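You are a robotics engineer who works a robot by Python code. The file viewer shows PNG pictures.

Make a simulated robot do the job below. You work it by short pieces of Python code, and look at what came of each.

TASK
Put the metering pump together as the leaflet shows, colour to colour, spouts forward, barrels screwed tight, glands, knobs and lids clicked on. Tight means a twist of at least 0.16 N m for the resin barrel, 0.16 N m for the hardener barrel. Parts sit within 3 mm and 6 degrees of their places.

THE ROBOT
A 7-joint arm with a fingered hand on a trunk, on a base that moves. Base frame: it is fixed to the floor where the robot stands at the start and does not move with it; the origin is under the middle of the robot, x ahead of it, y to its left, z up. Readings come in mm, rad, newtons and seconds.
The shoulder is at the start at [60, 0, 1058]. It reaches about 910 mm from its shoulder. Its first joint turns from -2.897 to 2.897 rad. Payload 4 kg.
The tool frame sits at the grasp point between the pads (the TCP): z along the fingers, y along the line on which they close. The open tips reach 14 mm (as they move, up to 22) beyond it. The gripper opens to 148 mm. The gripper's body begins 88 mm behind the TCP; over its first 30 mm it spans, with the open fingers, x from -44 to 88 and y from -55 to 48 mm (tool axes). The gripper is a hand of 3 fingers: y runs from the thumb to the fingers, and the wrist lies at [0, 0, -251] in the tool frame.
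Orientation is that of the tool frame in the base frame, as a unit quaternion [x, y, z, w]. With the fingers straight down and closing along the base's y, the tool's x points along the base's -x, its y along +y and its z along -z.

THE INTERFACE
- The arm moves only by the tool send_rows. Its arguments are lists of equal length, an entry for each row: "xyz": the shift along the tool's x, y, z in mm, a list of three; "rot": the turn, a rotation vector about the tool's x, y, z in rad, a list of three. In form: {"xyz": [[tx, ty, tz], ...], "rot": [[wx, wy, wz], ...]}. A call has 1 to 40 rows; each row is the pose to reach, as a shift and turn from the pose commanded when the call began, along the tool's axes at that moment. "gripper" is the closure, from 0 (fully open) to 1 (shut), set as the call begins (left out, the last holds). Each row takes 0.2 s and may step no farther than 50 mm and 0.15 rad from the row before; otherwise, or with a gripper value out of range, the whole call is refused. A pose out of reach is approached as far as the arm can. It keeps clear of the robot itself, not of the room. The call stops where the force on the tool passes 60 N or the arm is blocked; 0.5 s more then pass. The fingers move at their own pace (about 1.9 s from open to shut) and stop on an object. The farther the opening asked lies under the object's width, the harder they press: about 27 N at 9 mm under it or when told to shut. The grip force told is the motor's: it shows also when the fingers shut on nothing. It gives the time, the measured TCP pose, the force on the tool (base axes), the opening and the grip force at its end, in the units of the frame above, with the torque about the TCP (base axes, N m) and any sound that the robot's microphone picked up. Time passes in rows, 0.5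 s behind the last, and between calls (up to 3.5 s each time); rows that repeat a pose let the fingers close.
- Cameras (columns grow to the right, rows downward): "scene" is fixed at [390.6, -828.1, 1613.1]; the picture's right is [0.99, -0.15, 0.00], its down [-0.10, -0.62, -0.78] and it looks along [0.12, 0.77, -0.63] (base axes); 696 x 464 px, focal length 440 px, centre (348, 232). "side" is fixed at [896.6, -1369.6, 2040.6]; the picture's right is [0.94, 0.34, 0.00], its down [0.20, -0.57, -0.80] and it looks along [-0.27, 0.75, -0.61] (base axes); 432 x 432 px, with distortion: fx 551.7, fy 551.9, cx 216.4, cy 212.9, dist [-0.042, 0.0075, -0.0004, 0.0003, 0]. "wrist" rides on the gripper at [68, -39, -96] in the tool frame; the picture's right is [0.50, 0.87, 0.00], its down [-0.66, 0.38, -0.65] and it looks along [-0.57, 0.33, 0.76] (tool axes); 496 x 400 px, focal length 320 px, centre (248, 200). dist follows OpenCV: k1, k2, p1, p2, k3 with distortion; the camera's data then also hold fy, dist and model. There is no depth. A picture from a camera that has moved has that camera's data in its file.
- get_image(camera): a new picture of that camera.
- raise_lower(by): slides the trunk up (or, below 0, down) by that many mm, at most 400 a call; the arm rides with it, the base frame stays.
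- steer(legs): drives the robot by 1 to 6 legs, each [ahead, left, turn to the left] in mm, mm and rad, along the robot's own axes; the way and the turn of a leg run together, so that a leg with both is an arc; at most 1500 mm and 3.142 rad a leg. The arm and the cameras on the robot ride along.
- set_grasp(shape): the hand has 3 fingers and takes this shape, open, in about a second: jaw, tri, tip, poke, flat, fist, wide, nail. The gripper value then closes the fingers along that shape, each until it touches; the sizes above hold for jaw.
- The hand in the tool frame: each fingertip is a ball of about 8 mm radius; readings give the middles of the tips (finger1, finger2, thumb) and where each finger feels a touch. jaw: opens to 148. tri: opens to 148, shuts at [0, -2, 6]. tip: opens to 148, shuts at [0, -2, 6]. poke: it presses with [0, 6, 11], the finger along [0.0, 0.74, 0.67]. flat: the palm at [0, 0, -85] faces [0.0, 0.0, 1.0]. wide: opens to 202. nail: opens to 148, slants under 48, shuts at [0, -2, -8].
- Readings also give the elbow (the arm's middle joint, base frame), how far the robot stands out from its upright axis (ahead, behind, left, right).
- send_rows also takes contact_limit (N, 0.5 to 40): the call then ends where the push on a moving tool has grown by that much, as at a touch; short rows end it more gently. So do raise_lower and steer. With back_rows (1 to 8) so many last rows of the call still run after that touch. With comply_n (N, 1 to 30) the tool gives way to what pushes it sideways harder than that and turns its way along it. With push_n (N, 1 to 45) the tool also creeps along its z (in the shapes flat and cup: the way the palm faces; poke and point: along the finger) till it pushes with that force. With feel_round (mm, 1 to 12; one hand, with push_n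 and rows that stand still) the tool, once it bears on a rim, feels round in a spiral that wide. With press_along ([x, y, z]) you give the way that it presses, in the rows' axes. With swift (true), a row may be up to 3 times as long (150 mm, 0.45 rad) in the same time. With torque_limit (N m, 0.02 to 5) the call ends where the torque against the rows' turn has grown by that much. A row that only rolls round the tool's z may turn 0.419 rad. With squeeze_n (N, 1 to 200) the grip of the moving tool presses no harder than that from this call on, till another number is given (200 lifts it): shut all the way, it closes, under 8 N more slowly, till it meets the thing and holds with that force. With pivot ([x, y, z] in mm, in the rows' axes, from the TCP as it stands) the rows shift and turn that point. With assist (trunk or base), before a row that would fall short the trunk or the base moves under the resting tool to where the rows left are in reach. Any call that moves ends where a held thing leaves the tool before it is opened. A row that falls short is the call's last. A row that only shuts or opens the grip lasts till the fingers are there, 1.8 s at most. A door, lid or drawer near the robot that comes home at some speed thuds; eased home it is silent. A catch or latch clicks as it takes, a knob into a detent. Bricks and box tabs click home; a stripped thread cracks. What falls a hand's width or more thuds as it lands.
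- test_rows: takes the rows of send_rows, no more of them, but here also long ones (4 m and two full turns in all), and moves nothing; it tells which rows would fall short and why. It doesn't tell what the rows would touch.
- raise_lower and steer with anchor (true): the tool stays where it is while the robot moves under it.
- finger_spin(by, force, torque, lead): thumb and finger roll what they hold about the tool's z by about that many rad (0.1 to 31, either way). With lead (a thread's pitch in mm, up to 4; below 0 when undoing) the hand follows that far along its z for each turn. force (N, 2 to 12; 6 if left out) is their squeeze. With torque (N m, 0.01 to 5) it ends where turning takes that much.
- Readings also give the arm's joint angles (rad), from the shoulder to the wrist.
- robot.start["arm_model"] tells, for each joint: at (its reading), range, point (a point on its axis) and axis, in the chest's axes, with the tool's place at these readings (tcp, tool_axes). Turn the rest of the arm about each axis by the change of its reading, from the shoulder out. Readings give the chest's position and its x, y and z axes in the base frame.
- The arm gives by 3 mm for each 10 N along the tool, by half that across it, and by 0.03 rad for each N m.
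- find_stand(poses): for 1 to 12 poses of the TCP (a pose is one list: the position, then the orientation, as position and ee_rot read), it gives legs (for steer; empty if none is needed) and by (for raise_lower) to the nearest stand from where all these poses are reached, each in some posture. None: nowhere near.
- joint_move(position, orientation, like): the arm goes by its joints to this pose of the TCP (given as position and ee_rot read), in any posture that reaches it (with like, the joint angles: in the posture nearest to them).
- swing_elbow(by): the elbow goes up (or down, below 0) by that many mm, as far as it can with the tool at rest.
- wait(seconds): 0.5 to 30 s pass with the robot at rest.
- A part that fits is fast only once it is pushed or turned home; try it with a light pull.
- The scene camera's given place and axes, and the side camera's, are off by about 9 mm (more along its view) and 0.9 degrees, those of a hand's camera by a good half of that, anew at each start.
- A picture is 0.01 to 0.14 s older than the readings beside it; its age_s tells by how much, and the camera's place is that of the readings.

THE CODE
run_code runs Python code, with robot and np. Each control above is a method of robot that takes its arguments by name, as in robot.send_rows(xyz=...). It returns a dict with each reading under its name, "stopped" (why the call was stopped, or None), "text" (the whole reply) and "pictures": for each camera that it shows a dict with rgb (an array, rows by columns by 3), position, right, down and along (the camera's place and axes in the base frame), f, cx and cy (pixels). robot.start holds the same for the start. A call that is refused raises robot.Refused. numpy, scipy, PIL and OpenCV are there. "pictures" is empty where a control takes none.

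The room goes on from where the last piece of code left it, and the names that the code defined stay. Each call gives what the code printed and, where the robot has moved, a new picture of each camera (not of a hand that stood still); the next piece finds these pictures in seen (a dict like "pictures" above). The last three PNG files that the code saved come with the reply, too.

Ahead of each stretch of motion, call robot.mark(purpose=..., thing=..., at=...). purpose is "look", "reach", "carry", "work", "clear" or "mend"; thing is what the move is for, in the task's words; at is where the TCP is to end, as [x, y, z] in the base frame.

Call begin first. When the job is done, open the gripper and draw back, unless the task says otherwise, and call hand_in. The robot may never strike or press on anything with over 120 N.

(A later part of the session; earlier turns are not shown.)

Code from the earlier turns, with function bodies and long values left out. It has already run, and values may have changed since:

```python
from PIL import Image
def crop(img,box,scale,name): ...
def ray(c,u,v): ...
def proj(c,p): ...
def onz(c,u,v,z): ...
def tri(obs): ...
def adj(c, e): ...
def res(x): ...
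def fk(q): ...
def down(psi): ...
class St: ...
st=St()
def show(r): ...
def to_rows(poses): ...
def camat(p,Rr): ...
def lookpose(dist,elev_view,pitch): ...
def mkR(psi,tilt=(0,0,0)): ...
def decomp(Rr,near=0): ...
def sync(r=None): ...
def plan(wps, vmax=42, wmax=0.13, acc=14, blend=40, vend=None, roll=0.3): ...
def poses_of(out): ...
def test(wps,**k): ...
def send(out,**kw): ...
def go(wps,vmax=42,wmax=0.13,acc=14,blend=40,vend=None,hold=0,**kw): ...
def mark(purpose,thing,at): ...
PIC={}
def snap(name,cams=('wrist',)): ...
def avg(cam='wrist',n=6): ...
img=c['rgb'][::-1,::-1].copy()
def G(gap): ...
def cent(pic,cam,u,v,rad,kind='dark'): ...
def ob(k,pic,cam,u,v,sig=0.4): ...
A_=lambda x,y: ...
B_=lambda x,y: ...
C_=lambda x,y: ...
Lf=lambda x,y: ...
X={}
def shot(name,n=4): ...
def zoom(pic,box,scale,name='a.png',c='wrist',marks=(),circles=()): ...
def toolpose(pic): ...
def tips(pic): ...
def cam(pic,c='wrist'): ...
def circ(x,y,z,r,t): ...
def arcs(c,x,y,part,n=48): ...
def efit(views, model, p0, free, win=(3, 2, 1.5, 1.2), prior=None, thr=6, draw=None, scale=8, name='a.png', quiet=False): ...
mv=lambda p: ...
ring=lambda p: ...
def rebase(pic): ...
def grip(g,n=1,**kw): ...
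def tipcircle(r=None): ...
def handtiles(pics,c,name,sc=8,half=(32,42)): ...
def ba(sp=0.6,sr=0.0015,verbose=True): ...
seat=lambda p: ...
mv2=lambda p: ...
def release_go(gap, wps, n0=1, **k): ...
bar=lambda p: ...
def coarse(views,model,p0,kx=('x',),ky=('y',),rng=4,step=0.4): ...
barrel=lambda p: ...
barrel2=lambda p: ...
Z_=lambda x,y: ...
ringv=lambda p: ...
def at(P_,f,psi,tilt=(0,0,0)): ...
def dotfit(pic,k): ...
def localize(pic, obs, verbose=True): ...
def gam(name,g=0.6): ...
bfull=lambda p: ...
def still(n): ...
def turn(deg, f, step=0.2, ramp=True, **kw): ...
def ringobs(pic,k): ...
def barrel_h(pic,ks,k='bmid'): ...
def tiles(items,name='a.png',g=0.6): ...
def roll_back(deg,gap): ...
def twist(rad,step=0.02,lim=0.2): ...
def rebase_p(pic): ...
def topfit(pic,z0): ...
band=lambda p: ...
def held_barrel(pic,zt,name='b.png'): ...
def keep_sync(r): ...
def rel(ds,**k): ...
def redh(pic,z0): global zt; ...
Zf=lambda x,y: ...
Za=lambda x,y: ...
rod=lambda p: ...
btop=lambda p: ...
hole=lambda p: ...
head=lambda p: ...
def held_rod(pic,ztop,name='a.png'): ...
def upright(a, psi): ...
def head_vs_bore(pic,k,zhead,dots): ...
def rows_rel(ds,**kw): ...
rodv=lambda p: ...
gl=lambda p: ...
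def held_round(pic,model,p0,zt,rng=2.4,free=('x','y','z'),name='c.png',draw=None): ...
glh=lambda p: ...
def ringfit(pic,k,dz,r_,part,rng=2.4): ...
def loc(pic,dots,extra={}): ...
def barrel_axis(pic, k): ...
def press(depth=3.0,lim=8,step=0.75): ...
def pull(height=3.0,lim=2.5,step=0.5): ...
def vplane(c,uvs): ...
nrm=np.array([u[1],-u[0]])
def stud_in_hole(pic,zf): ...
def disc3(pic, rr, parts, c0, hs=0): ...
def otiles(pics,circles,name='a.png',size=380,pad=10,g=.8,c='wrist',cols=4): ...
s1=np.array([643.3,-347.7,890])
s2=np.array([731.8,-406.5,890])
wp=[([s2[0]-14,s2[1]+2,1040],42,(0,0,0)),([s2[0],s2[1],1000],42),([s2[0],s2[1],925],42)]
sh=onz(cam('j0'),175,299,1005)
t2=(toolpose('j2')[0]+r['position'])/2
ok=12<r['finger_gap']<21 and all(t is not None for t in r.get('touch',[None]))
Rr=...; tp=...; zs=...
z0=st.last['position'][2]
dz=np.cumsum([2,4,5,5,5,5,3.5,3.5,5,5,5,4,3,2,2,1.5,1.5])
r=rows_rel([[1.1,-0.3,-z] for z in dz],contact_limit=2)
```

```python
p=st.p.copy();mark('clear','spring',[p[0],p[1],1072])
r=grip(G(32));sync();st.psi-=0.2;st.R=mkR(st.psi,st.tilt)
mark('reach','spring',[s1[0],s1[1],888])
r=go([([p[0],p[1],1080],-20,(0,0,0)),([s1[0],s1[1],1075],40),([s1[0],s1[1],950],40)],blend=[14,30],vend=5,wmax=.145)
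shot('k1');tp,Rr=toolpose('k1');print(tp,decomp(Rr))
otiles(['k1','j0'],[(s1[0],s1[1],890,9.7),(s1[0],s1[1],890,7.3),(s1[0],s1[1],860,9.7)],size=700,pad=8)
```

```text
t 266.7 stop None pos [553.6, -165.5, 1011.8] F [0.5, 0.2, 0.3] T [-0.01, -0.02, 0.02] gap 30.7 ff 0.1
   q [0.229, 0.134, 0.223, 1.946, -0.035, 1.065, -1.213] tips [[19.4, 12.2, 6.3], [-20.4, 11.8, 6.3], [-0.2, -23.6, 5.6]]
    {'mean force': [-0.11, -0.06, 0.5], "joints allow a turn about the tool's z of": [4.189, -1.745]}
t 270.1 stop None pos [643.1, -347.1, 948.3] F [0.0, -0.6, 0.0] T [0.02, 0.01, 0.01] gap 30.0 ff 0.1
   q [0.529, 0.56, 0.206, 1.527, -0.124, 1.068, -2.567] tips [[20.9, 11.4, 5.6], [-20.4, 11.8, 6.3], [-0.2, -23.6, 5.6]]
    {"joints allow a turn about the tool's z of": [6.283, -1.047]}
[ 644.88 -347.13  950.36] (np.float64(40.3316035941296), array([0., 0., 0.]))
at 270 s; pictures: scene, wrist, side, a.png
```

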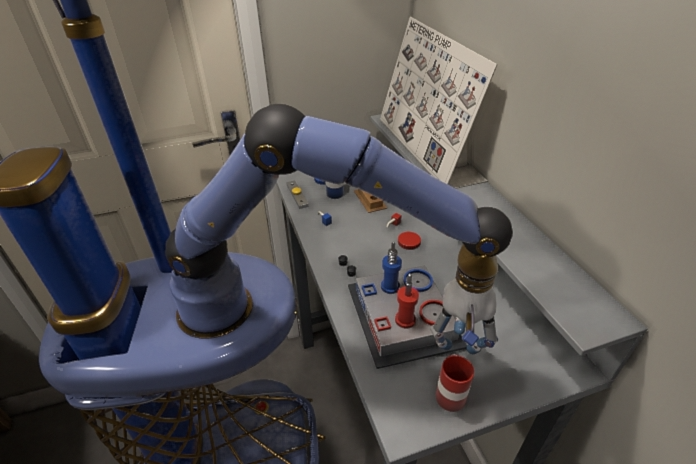

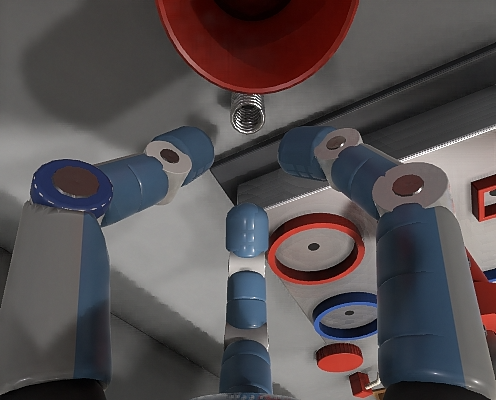

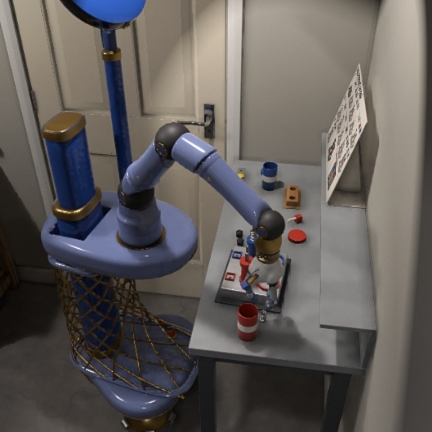

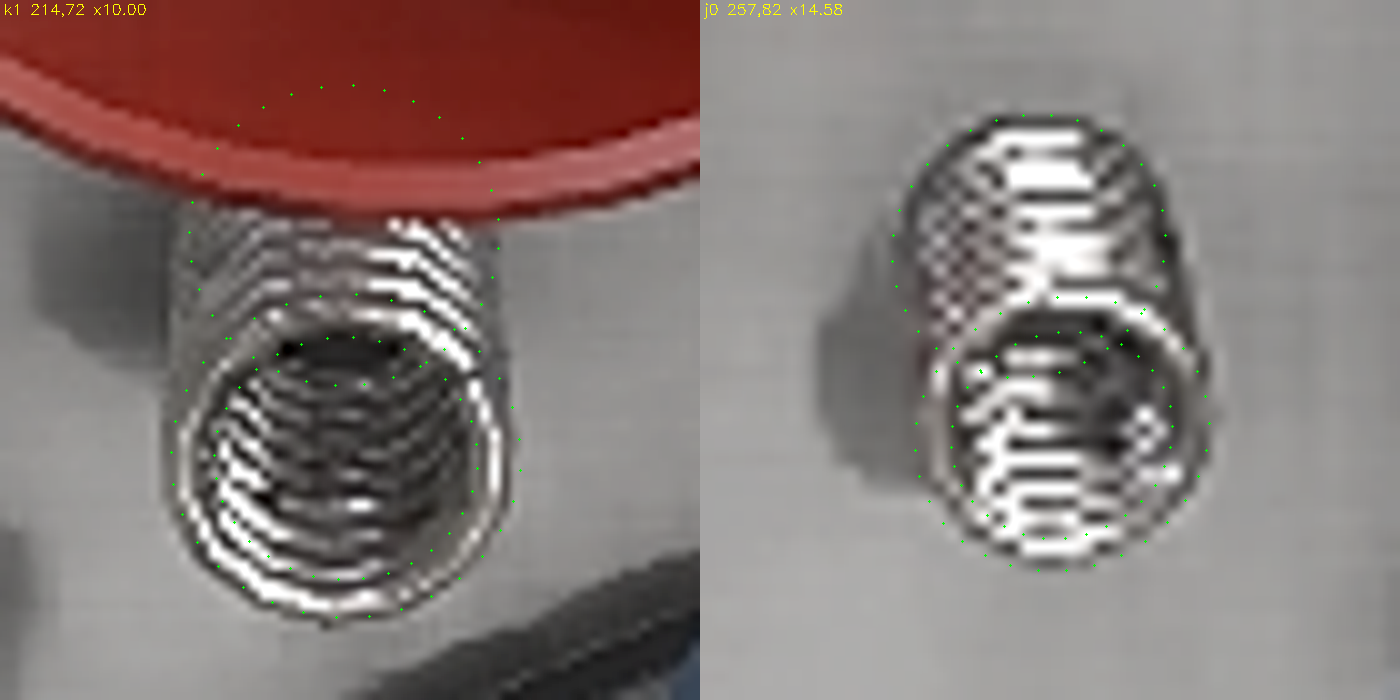

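```python
rebase_p('k1')
r=rel([[-1.1,-0.5,-20],[-1.1,-0.5,-60.8]],vmax=16,acc=7,vend=3,blend=6)
r=grip(1.0,squeeze_n=7)
shot('k2');t2=(toolpose('k2')[0]+r['position'])/2;print(t2)
ok=12<r['finger_gap']<21 and all(t is not None for t in r.get('touch',[None]))
if ok:
    b=X['rmid'];st.p=t2.copy();p=t2;zs=t2[2]-860
    mark('carry','spring',[b[0],b[1],985.3+zs])
    r=go([([p[0],p[1],985],),([p[0]-6,p[1]+6,1088],20),([b[0],b[1],1090],-10),([b[0],b[1],1037+zs+6],)],blend=[10,40,12],vend=3,wmax=.145)
    shot('k3');loc('k3',('rsq','bsq'));tp,Rr=toolpose('k3');print(tp)
    gt=ringfit('k3','rmid',76.4,(20.45,6.7),((-125,125),(-60,60)));print(gt)
    zoom('k3',(195,70,300,225),7,circles=[(*gt,20.45),(gt[0],gt[1],1014.7,6),(tp[0],tp[1],tp[2]-zs,9.7),(tp[0],tp[1],tp[2]-zs+30,9.7)]);gam('a.png',.8)
```

```text
t 271.8 stop None pos [645.0, -348.9, 888.3] F [-0.7, -0.6, 0.0] T [0.0, -0.01, 0.02] gap 30.0 ff 0.0
   q [0.525, 0.644, 0.195, 1.59, -0.147, 0.923, -2.552] tips [[20.9, 11.4, 5.6], [-20.4, 11.8, 6.3], [-0.2, -23.6, 5.6]]
    {"joints allow a turn about the tool's z of": [6.283, -1.047]}
t 272.9 stop None pos [645.1, -349.0, 888.4] F [0.1, -0.7, -0.4] T [0.02, 0.01, -0.01] gap 14.9 ff 7.2
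   q [0.525, 0.644, 0.195, 1.59, -0.147, 0.923, -2.552] tips [[14.2, 8.2, 5.8], [-12.2, 8.0, 6.5], [0.4, -14.8, 5.8]]
    {'mean force': [0.11, 0.22, 0.0], 'touch': [[8.6, 4.6, 5.8], [-8.2, 5.3, 5.8], [-1.1, -10.0, 5.9]], "joints allow a turn about the tool's z of": [6.283, -1.047]}
[ 644.44 -348.35  888.62]
t 275.7 stop None pos [565.1, -259.3, 1072.3] F [0.0, 0.5, 0.4] T [0.0, -0.02, 0.0] gap 15.6 ff 6.9
   q [0.38, 0.154, 0.138, 1.724, -0.021, 1.271, -1.637] tips [[14.2, 8.2, 5.8], [-12.2, 8.0, 6.5], [0.4, -14.8, 5.8]]
    {'touch': [[8.5, 4.5, 5.7], [-8.1, 5.2, 5.7], [0.5, -9.6, 5.8]], "joints allow a turn about the tool's z of": [4.712, -1.396]}
k3 PE [ 0.23 -0.4  -0.45  0.7   0.21 -0.31] res [-0.01 -0.02] tool [ 565.56 -259.6  1072.04]
[ 565.56 -259.6  1072.04]
[ 565.78 -259.62  985.3 ]
at 276 s; pictures: scene, wrist, side, a.png
```

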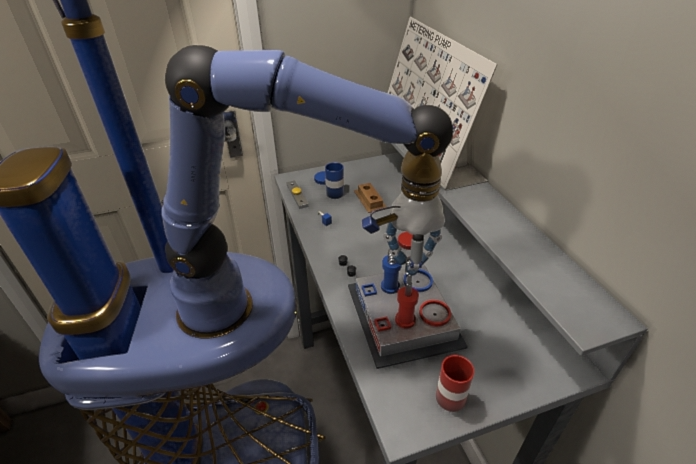

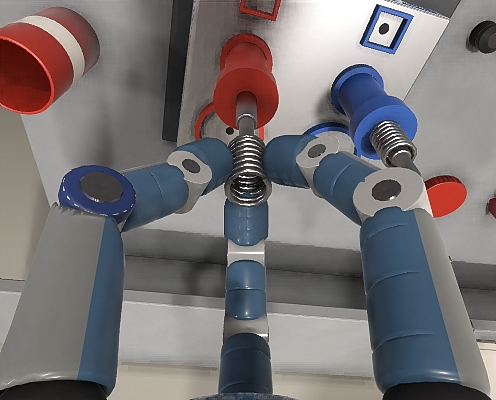

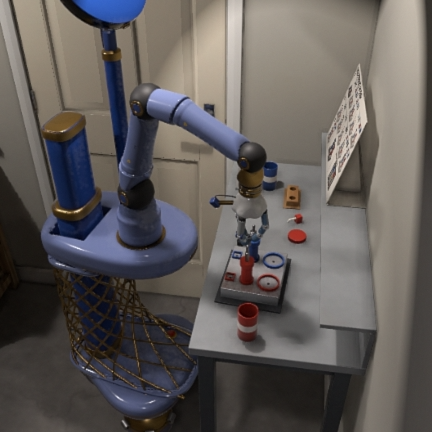

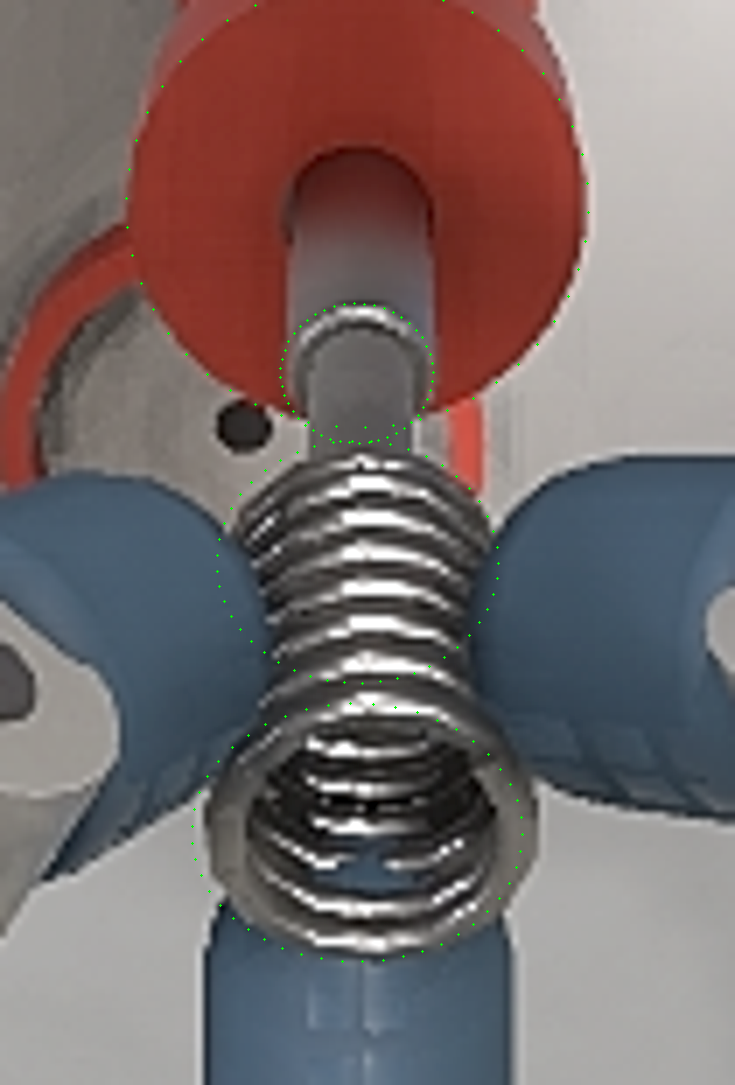

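```python
z0=st.last['position'][2]
dz=np.cumsum([2,4,5,5,5,5,3.5,3.5,5,5,5,4,3,2,2,1.5,1.5])
r=rows_rel([[0,-0.3,-z] for z in dz],contact_limit=2)
print('went',z0-r['position'][2],'foot',r['position'][2]-zs)
shot('k4');y_=X['yellow']
otiles(['d3','d4','d10','d9',('start','scene'),('start','side')],[(y_[0],y_[1],868,70),(y_[0],y_[1],880,14)],size=500,pad=2,cols=3)
crop(img,(160,312,400,396),6,'b.png')
```

```text
t 279.6 stop stopped in row 17: the force on the tool changed by as much as was asked; the commanded pose now lies on the row's line, as far along as the tool got pos [564.4, -260.6, 1012.6] F [-0.4, 1.1, 0.4] T [0.0, -0.02, -0.04] gap 15.6 ff 6.7
   q [0.377, 0.201, 0.134, 1.854, -0.03, 1.094, -1.632] tips [[14.2, 8.2, 5.8], [-13.1, 6.9, 5.4], [0.4, -14.8, 5.8]]
    {'touch': [[9.3, 5.4, 5.6], [-7.6, 4.1, 6.1], [0.2, -9.7, 6.1]], "joints allow a turn about the tool's z of": [4.712, -1.396], 'stopped in row 17': "the force on the tool changed by as much as was asked; the commanded pose now lies on the row's line, as far along as the tool got"}
went 59.69999999999993 foot 983.9751841036392
at 280 s; pictures: scene, wrist, side, a.png, b.png
```

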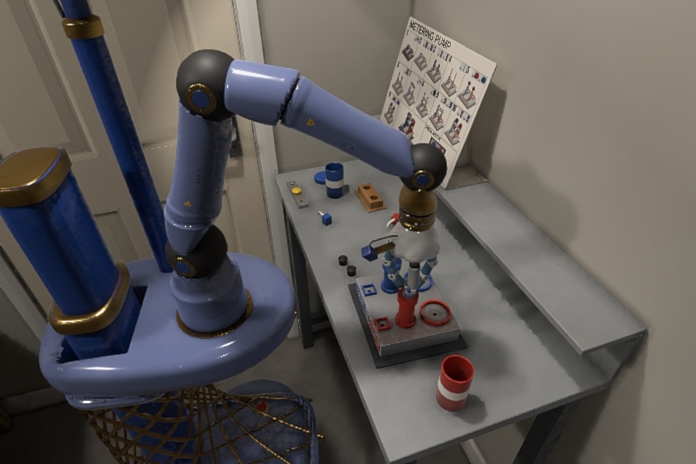

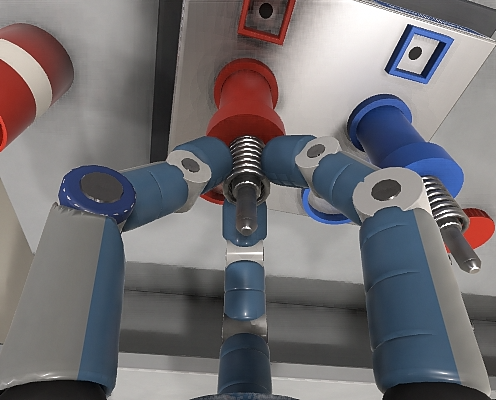

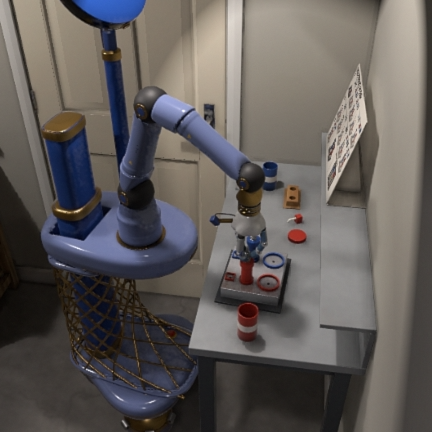

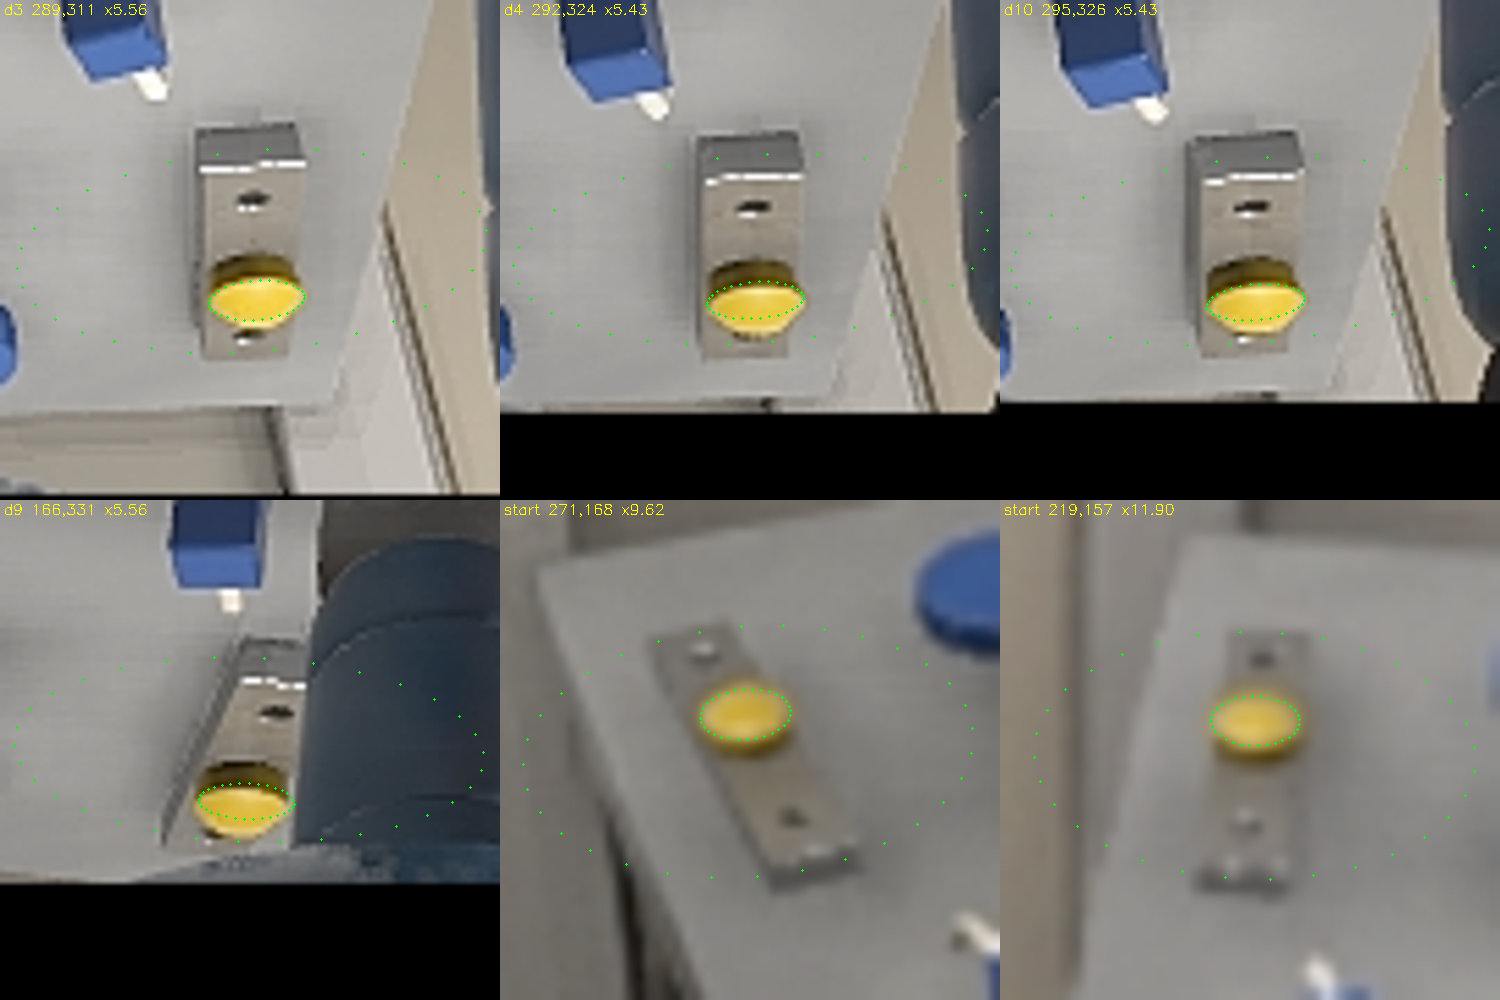

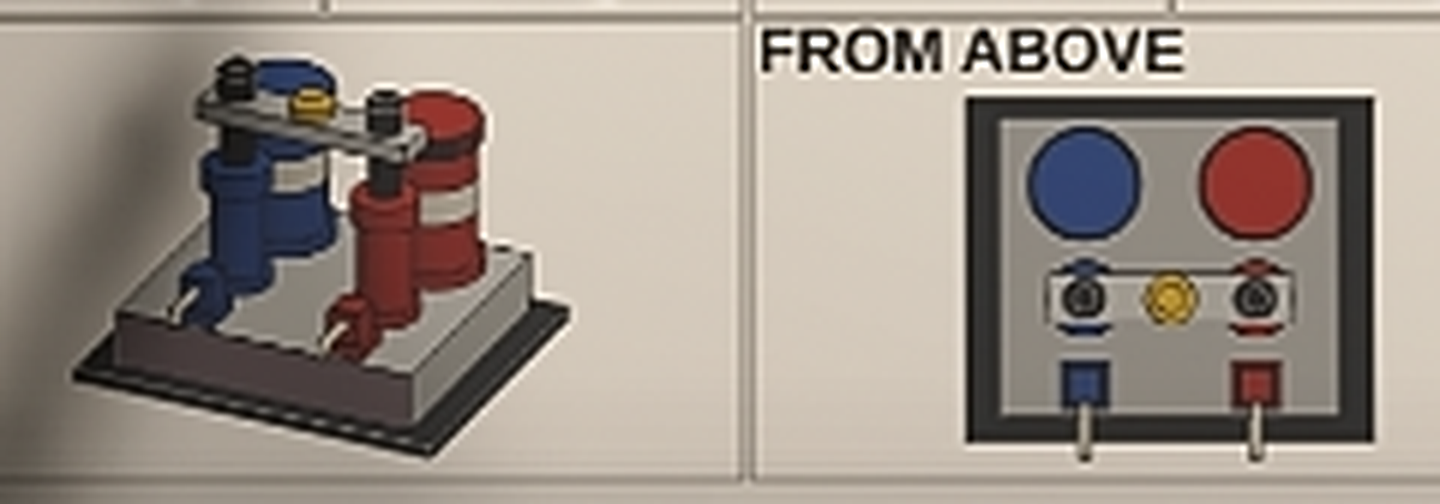

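```python
hn=tri([(cam('d3'),289+253/5.56,311+201/5.56),(cam('d4'),292+(753-500)/5.43,324+208/5.43),(cam('start','scene'),271+(793-500)/9.62,168+(818-500)/9.62),(cam('start','side'),219+(1245-1000)/11.9,157+(825-500)/11.9)])
hf=tri([(cam('d3'),289+247/5.56,311+337/5.56),(cam('start','scene'),271+(703-500)/9.62,168+(653-500)/9.62),(cam('start','side'),219+(1262-1000)/11.9,157+(659-500)/11.9)])
print(hn,hf);d=hf[0]-hn[0];azy=np.degrees(np.arctan2(d[1],d[0]));print(np.linalg.norm(d),azy)
yc=np.r_[X['yellow'][:2],870];psy=azy-180
p=st.p.copy();mark('clear','spring',[p[0],p[1],1072])
r=grip(G(32));sync();st.psi-=0.3;st.R=mkR(st.psi,st.tilt)
g_=yc+down(psy).apply([0,7.7,0]);mark('reach','yoke',[g_[0],g_[1],874.5])
wp=[([p[0],p[1],1082],st.psi-3,(0,0,0)),([460,20,1075],-50),([g_[0],g_[1],1010],psy),([g_[0],g_[1],912],psy)]
test(wp,blend=[14,100,50],vend=5)
r=go(wp,blend=[14,100,50],vend=5,gripper=G(66))
shot('l1');tp,Rr=toolpose('l1');print(tp,decomp(Rr))
zoom('l1',(130,0,380,260),5.5);gam('a.png',.8)
```

```text
(array([374.98, 244.39, 872.17]), [0.4417991424151857, 0.6336446330495251, 0.5835773691344789, 0.3305488439012265]) (array([349.9 , 339.06, 871.22]), [0.679117609459256, 1.1823005887135587, 1.1910167554097895])
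97.9452500216272 104.83707938073162
t 281.0 stop None pos [564.4, -260.7, 1012.4] F [-0.5, -0.1, -0.1] T [0.0, -0.02, 0.0] gap 30.2 ff 0.0
   q [0.377, 0.201, 0.134, 1.854, -0.03, 1.094, -1.632] tips [[20.8, 11.8, 5.8], [-21.3, 11.9, 5.9], [-0.7, -23.6, 6.0]]
    {'mean force': [0.25, -0.11, -0.02], "joints allow a turn about the tool's z of": [4.712, -1.396]}
21 every row is in reach
fingertips at the last pose, as now bent (base frame): [[374.0, 315.0, 906.0], [385.0, 275.0, 906.0], [345.0, 286.0, 906.0]]
t 285.7 stop None pos [367.7, 291.8, 911.2] F [-0.8, -0.7, -0.7] T [0.0, 0.0, 0.0] gap 64.1 ff 0.0
   q [-0.716, 0.634, 0.618, 1.656, -0.422, 0.991, 1.215] tips [[35.0, 20.0, 6.5], [-35.1, 19.8, 6.4], [-0.1, -41.6, 5.9]]
    {"joints allow a turn about the tool's z of": [2.618, -4.712]}
[368.46 291.38 913.96] (np.float64(-74.7325575251576), array([-0.,  0.,  0.]))
at 286 s; pictures: scene, wrist, side, a.png
```

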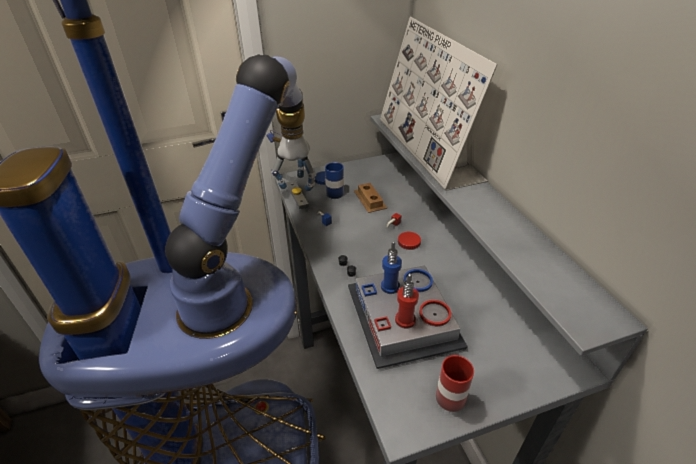

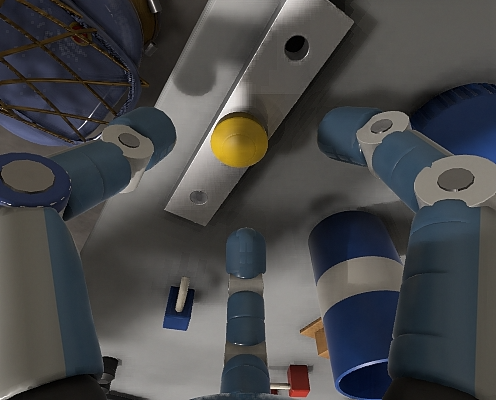

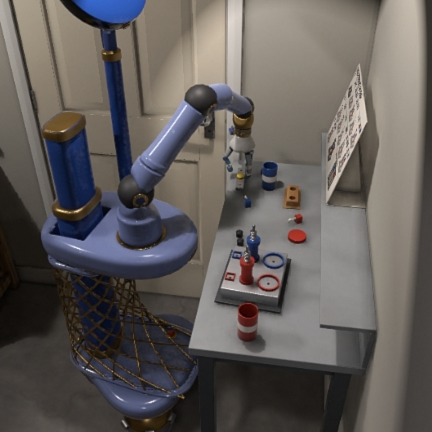

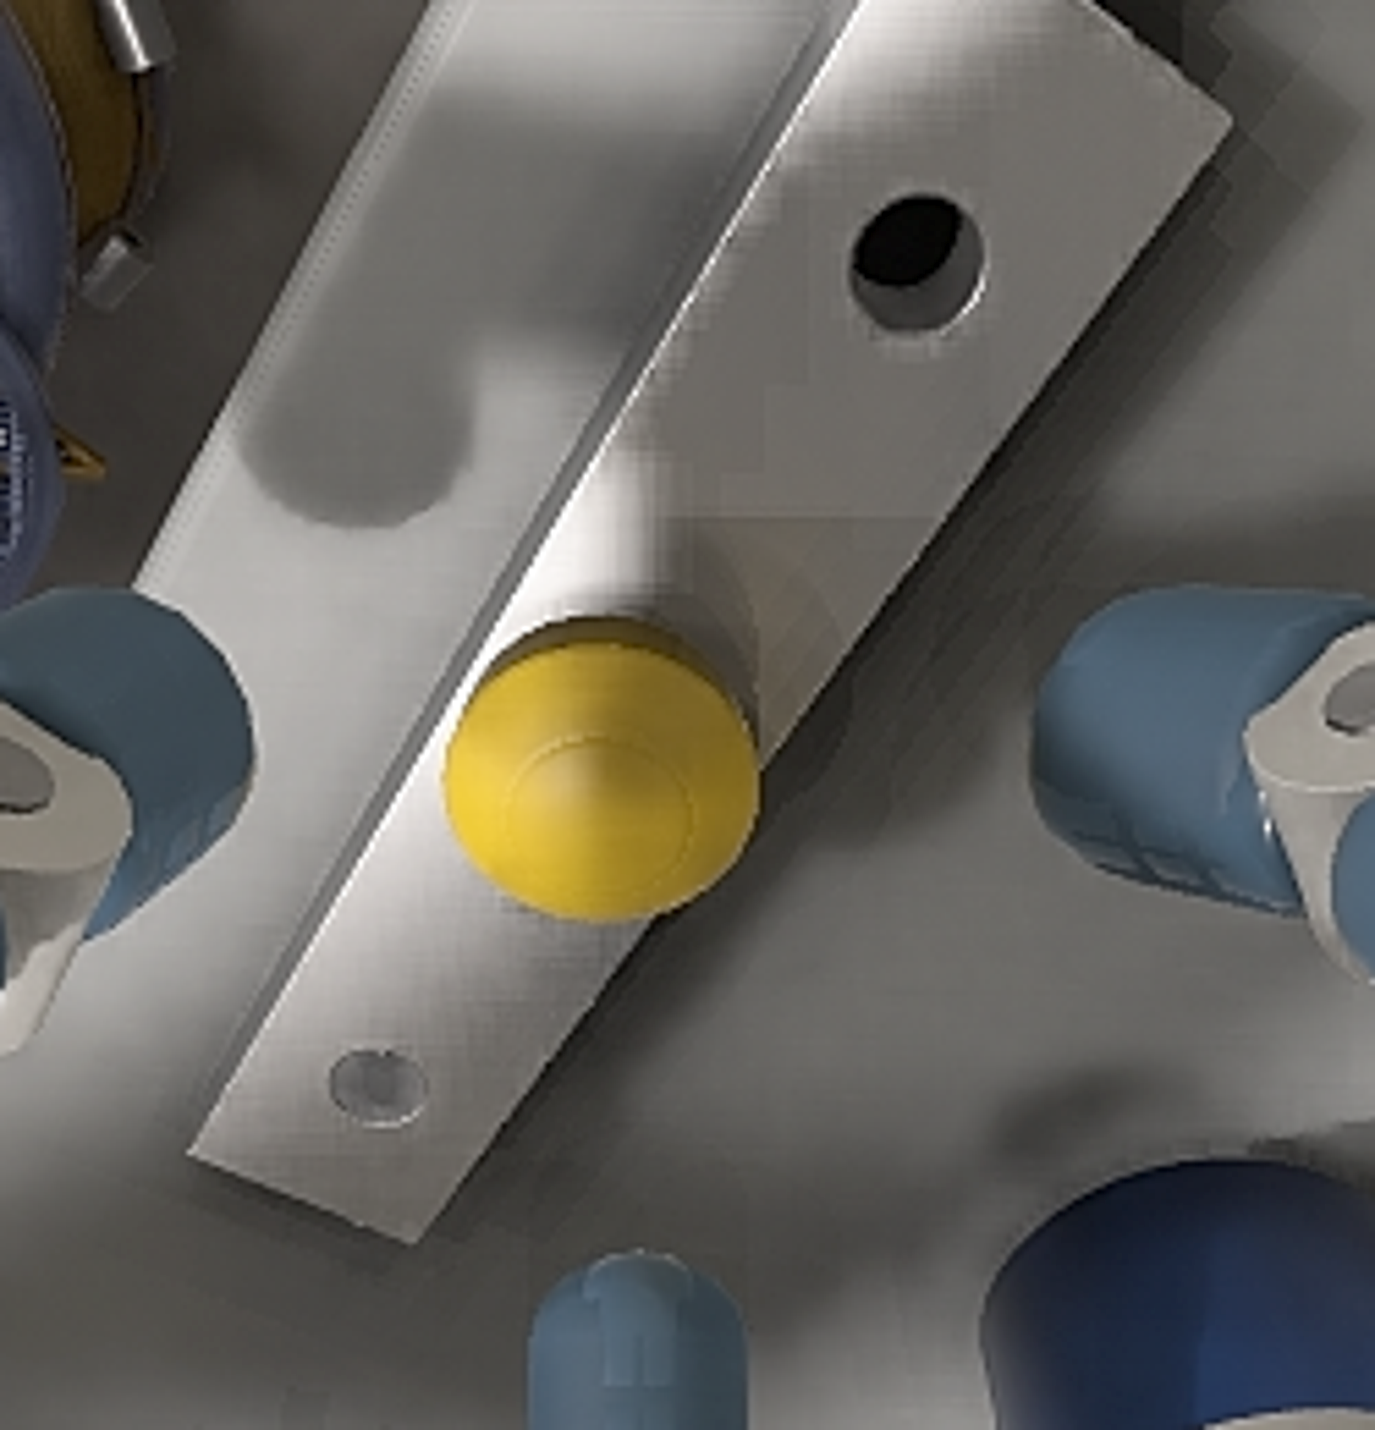

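```python
import inspect
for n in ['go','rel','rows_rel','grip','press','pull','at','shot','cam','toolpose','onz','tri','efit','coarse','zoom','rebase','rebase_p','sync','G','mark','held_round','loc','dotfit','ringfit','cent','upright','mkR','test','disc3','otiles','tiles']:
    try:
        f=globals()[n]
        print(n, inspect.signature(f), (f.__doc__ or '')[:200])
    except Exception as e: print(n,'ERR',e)
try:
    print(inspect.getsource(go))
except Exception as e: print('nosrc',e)
print(st.p, st.psi, st.tilt)
zoom(PIC['l1'],(130,0,400,260),4,'z_l1.png')
```

```text
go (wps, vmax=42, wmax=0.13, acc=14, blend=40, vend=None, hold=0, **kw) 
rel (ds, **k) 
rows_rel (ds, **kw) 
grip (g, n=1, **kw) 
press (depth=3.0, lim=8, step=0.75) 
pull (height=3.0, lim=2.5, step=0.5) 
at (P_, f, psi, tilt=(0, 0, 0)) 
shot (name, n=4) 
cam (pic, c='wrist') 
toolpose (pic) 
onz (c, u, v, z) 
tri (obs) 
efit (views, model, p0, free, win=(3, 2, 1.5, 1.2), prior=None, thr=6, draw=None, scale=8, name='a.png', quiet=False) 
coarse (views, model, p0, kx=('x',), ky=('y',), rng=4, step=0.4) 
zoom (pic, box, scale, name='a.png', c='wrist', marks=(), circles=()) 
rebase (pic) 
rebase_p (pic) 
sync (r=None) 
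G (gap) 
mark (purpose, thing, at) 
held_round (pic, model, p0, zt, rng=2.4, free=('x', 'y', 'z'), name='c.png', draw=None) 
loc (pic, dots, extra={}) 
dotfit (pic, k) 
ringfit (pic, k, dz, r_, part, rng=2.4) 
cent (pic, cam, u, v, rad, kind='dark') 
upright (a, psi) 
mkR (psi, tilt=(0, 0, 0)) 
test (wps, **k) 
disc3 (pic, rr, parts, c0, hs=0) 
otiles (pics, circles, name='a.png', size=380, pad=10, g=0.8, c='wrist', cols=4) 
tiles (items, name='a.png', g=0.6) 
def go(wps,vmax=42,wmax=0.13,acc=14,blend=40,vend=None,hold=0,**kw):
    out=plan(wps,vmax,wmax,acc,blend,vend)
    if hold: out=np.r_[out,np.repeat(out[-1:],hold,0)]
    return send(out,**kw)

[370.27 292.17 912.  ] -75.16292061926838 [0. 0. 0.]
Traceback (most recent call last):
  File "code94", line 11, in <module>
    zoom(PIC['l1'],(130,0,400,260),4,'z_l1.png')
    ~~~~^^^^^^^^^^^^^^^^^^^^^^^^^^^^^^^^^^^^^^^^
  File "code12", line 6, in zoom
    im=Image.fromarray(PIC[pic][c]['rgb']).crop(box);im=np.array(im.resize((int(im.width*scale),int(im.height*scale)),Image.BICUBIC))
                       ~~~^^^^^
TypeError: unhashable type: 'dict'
at 286 s; pictures: none, as the robot has not moved
```

```python
zoom('l1',(130,0,400,260),4,'z_l1.png')
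```

```text
at 286 s; pictures: z_l1.png
```

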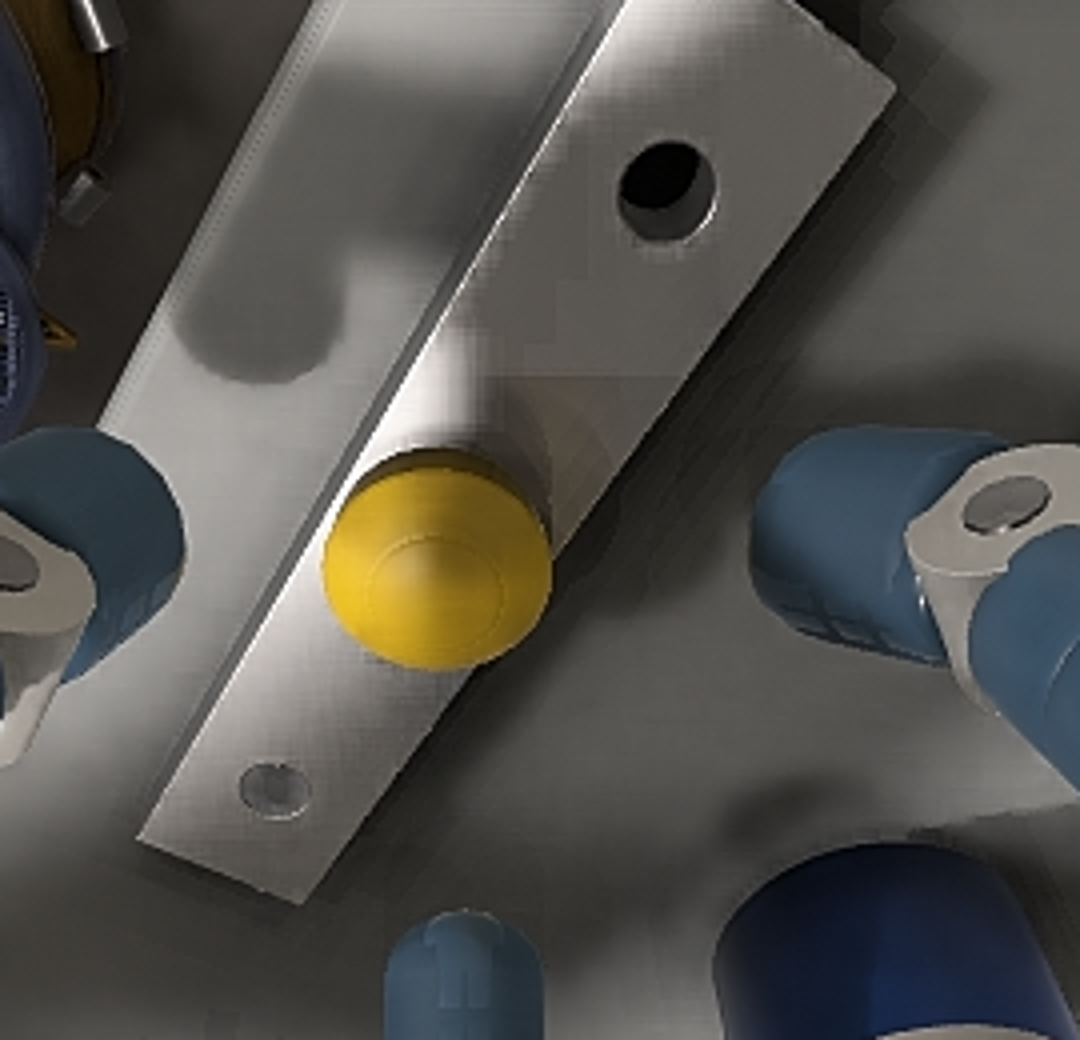

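```python
c=cam('l1')
o=np.array([130,0])
h1=np.array([668,191])/4+o; h2=np.array([275,790])/4+o
for z in (868,870,872,874):
    a=onz(c,*h1,z); b=onz(c,*h2,z)
    k=[onz(c,*(np.array(q)/4+o),z) for q in [(897,89),(137,838),(302,905)]]
    print(z,a,b,np.linalg.norm(a-b),np.degrees(np.arctan2(*(b-a)[1::-1])),'w',np.linalg.norm(k[1]-k[2]),'L',np.linalg.norm(k[0]-k[2]))
print(np.linalg.norm(np.array(X['bmid'])-np.array(X['rmid'])), X)
print(list(PIC.keys()))
Image.fromarray(PIC['l1']['wrist']['rgb']).resize((992,800)).save('a.png')
```

```text
868 [354.11 336.44 868.  ] [379.64 239.2  868.  ] 100.53207450052383 -75.28764516143043 w 29.104510237290388 L 141.41232042991982
870 [353.52 336.62 870.  ] [378.71 240.68 870.  ] 99.18898756819587 -75.28764516143043 w 28.715680228900357 L 139.52308218846073
872 [352.93 336.8  872.  ] [377.78 242.16 872.  ] 97.84590063586792 -75.28764516143045 w 28.32685022051025 L 137.6338439470017
874 [352.33 336.98 874.  ] [376.84 243.64 874.  ] 96.50281370353996 -75.28764516143045 w 27.938020212120147 L 135.7446057055426
95.76575652289577 {'bsq': array([ 506.61, -170.67,  908.92]), 'bmid': array([ 554.26, -164.71,  908.87]), 'bbig': array([ 617.66, -157.04,  908.85]), 'rsq': array([ 517.99, -265.95,  908.97]), 'rmid': array([ 565.68, -259.79,  908.9 ]), 'rbig': array([ 629.05, -252.05,  908.91]), 'bgland': array([544.76,  77.28, 875.02]), 'knob1': array([465.73, -23.84, 878.29]), 'knob2': array([481.4 , -62.17, 878.29]), 'rod1': array([572.34, 266.85, 968.46]), 'rod2': array([584.35, 211.64, 968.47]), 'bspout': array([441.18, 141.2 , 886.38]), 'rspout': array([629.78, 115.63, 886.37]), 'rbarrel': array([572.77, -30.97, 930.14]), 'bbarrel': array([ 544.7 , -414.21,  930.13]), 'rtank': array([ 618.57, -412.01,  955.51]), 'btank': array([478.25, 279.95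, 955.5 ]), 'rlid': array([645.94,  32.  , 871.38]), 'rgland': array([555.79, 405.19, 875.02]), 'yellow': array([362.83, 290.2 , 880.39]), 'rvalve': array([ 499.14, -441.89,  884.15]), 'spring2': array([ 732.95, -404.1 ,  886.18]), 'spring1': array([ 642.13, -347.1 ,  890.65]), 'tabFL': array([296.71, 414.6 , 862.5 ]), 'plateFR': array([ 495.18, -334.51,  870.23]), 'bvalve': array([573.63,  21.01, 884.17]), 'Lb': array([ 718.94,  144.96, 1076.34]), 'Lr': array([ 725.4 ,  113.15, 1076.38]), 'Ly': array([ 716.83,  127.68, 1055.26]), 'LTR': array([ 800.48,   53.98, 1305.32]), 'LBR': array([ 725.59,   37.75, 1015.  ])}
['start', 's1', 'leaf', 'a1', 'a2', 'a3', 'a4', 'b1', 'b2', 'c1', 'c2', 'c3', 'c4', 'd1', 'd2', 'd3', 'd4', 'd5', 'd6', 'd7', 'd8', 'd9', 'd10', 'd11', 'd12', 'd13', 'e1', 'e2', 'e3', 'e4', 'e5', 'e6', 'e7', 'e8', 'e9', 'e10', 'e11', 'f1', 'f2', 'f3', 'f4', 'f5', 'g1', 'g2', 'g3', 'g4', 'h1', 'h2', 'h3', 'h4', 'h5', 'h6', 'i1', 'i2', 'i3', 'i4', 'i5', 'i6', 'i7', 'i8', 'j0', 'j1', 'j2', 'j3', 'j4', 'k1', 'k2', 'k3', 'k4', 'l1']
at 286 s; pictures: a.png
```

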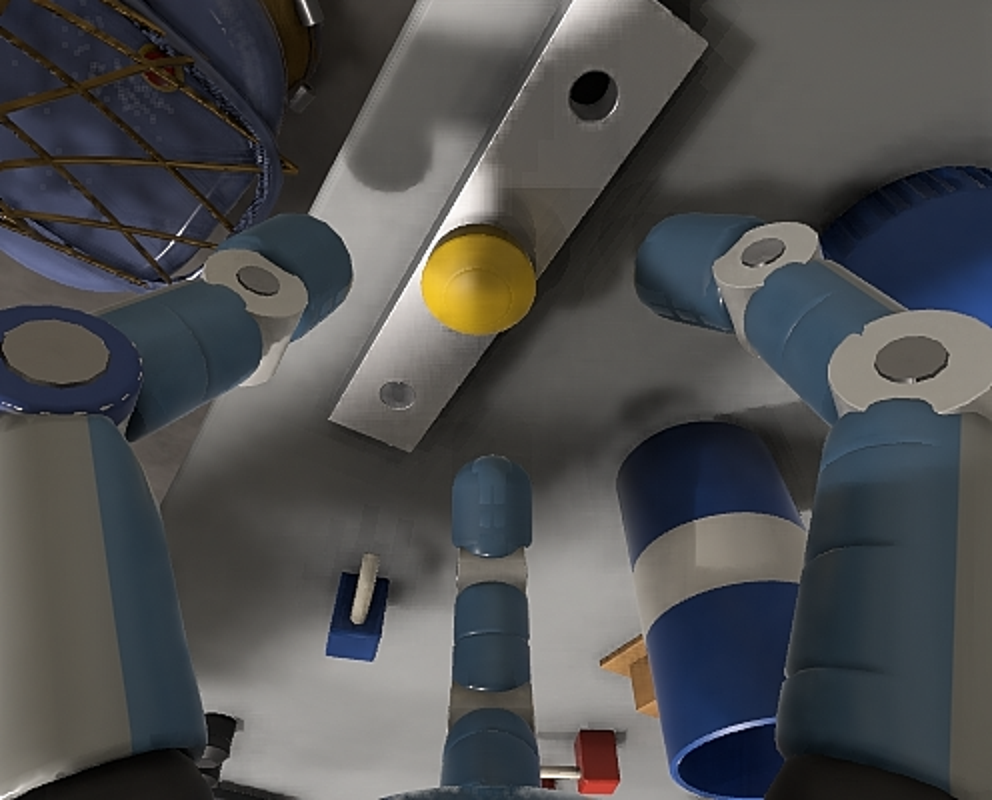

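```python
def yoke(p):
    a=np.radians(p['a']);d=np.array([np.cos(a),np.sin(a)])*95.8/2
    return [(p['x']+d[0],p['y']+d[1],p['z'],p['r'],'all'),(p['x']-d[0],p['y']-d[1],p['z'],p['r'],'all'),(p['x']+d[0],p['y']+d[1],p['z']-p['t'],p['rb'],(110,250))]
q=efit(['l1'],yoke,dict(x=364.2,y=290.7,z=875,a=104.7,r=5.2,t=12,rb=5.2),['x','y','z','a','r','t'],win=(2,1.5,1.2,1.2),name='a.png')
zoom('l1',(265,20,330,80),14,'b.png',circles=[m[:4] for m in yoke(q)])
zoom('l1',(170,165,230,230),14,'c.png',circles=[m[:4] for m in yoke(q)])
qy=q
print(toolpose('l1')[0],decomp(toolpose('l1')[1],-75))
```

```text
{'x': 364.24, 'y': 290.43, 'z': 874.81, 'a': 104.57, 'r': 5.02, 't': 12.72} n 113 med 0.17
[368.46 291.38 913.96] (np.float64(-74.7325575251576), array([-0.,  0.,  0.]))
at 286 s; pictures: a.png, b.png, c.png
```

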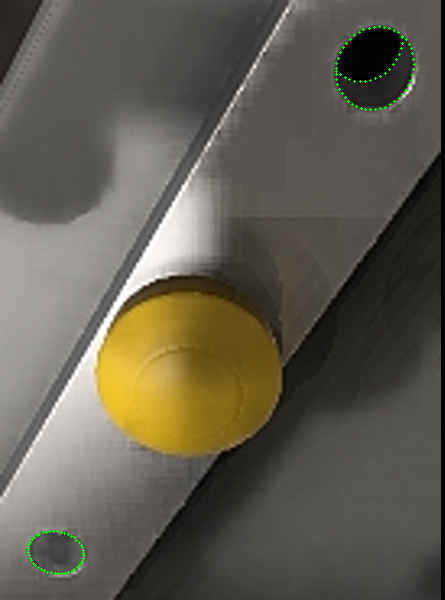

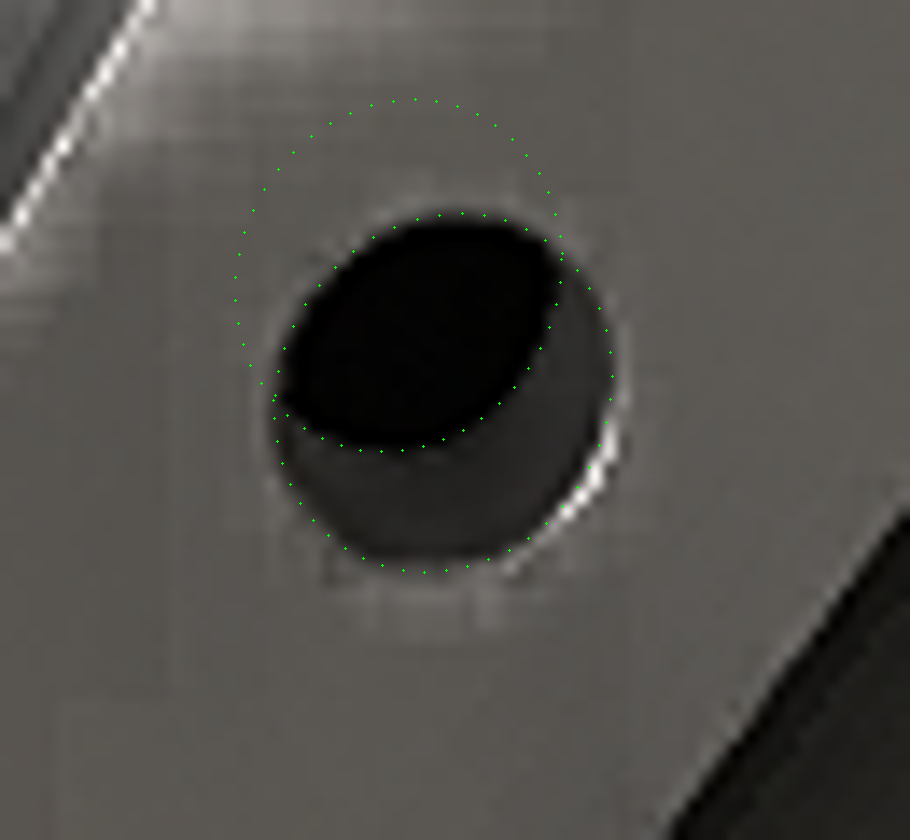

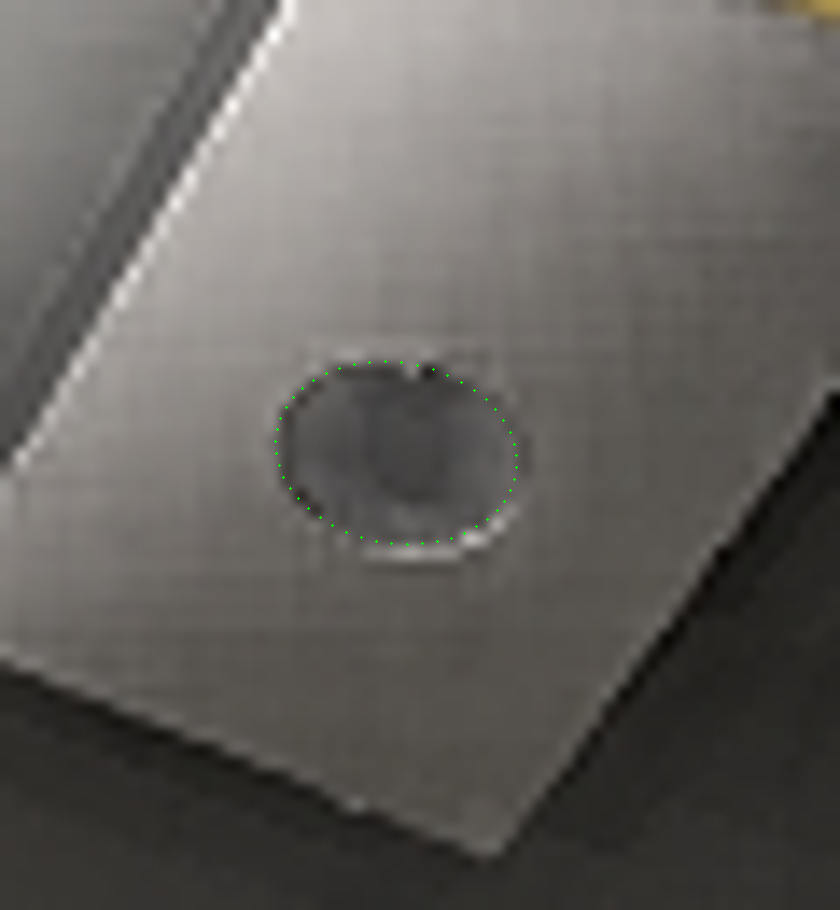

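```python
rebase_p('l1')
psy=-75.6
ay=np.radians(psy+90)
tgt=np.array([qy['x']+7.6*np.cos(ay),qy['y']+7.6*np.sin(ay),qy['z']+3.6])
mark('reach','yoke',[tgt[0],tgt[1],875.5])
r=go([(np.r_[tgt[:2],st.p[2]-16],psy),(tgt,psy)],acc=8,vend=3,blend=10)
print(r['text'])
```

```text
t 287.2 stop None pos [372.4, 292.3, 875.0] F [-0.2, -0.2, -0.3] T [0.02, 0.03, 0.0] gap 64.1 ff 0.1
   q [-0.74, 0.695, 0.578, 1.669, -0.456, 0.918, 1.239] tips [[35.0, 20.0, 6.5], [-35.1, 19.8, 6.4], [-0.1, -41.6, 5.9]]
    {"joints allow a turn about the tool's z of": [2.793, -4.712]}
time_s: 287.2
position: [372.4, 292.3, 875.0]
ee_rot: [0.611, 0.792, -0.002, 0.0]
ft_force: [-0.2, -0.2, -0.3]
torque: [0.02, 0.03, 0.0]
finger_gap: 64.1
finger_force: 0.1
shape: jaw
fingertips: [[35.0, 20.0, 6.5], [-35.1, 19.8, 6.4], [-0.1, -41.6, 5.9]]
joint angles: [-0.74, 0.695, 0.578, 1.669, -0.456, 0.918, 1.239]
elbow: [331.1, 17.0, 1299.1]
joints allow a turn about the tool's z of: [2.793, -4.712]
trunk travel left (down, up): [-494.0, 96.0]
robot x, y, heading: [115.6, -157.7, 0.004]
stands out: [319.0, 342.0, 532.0, 294.0]
chest position: [112.7, -157.6, 1058.2]
chest axes: [[1.0, 0.0018, 0.0], [-0.0018, 1.0, -0.0002], [0.0, 0.0002, 1.0]]
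at 287 s; pictures: scene, wrist, side
```

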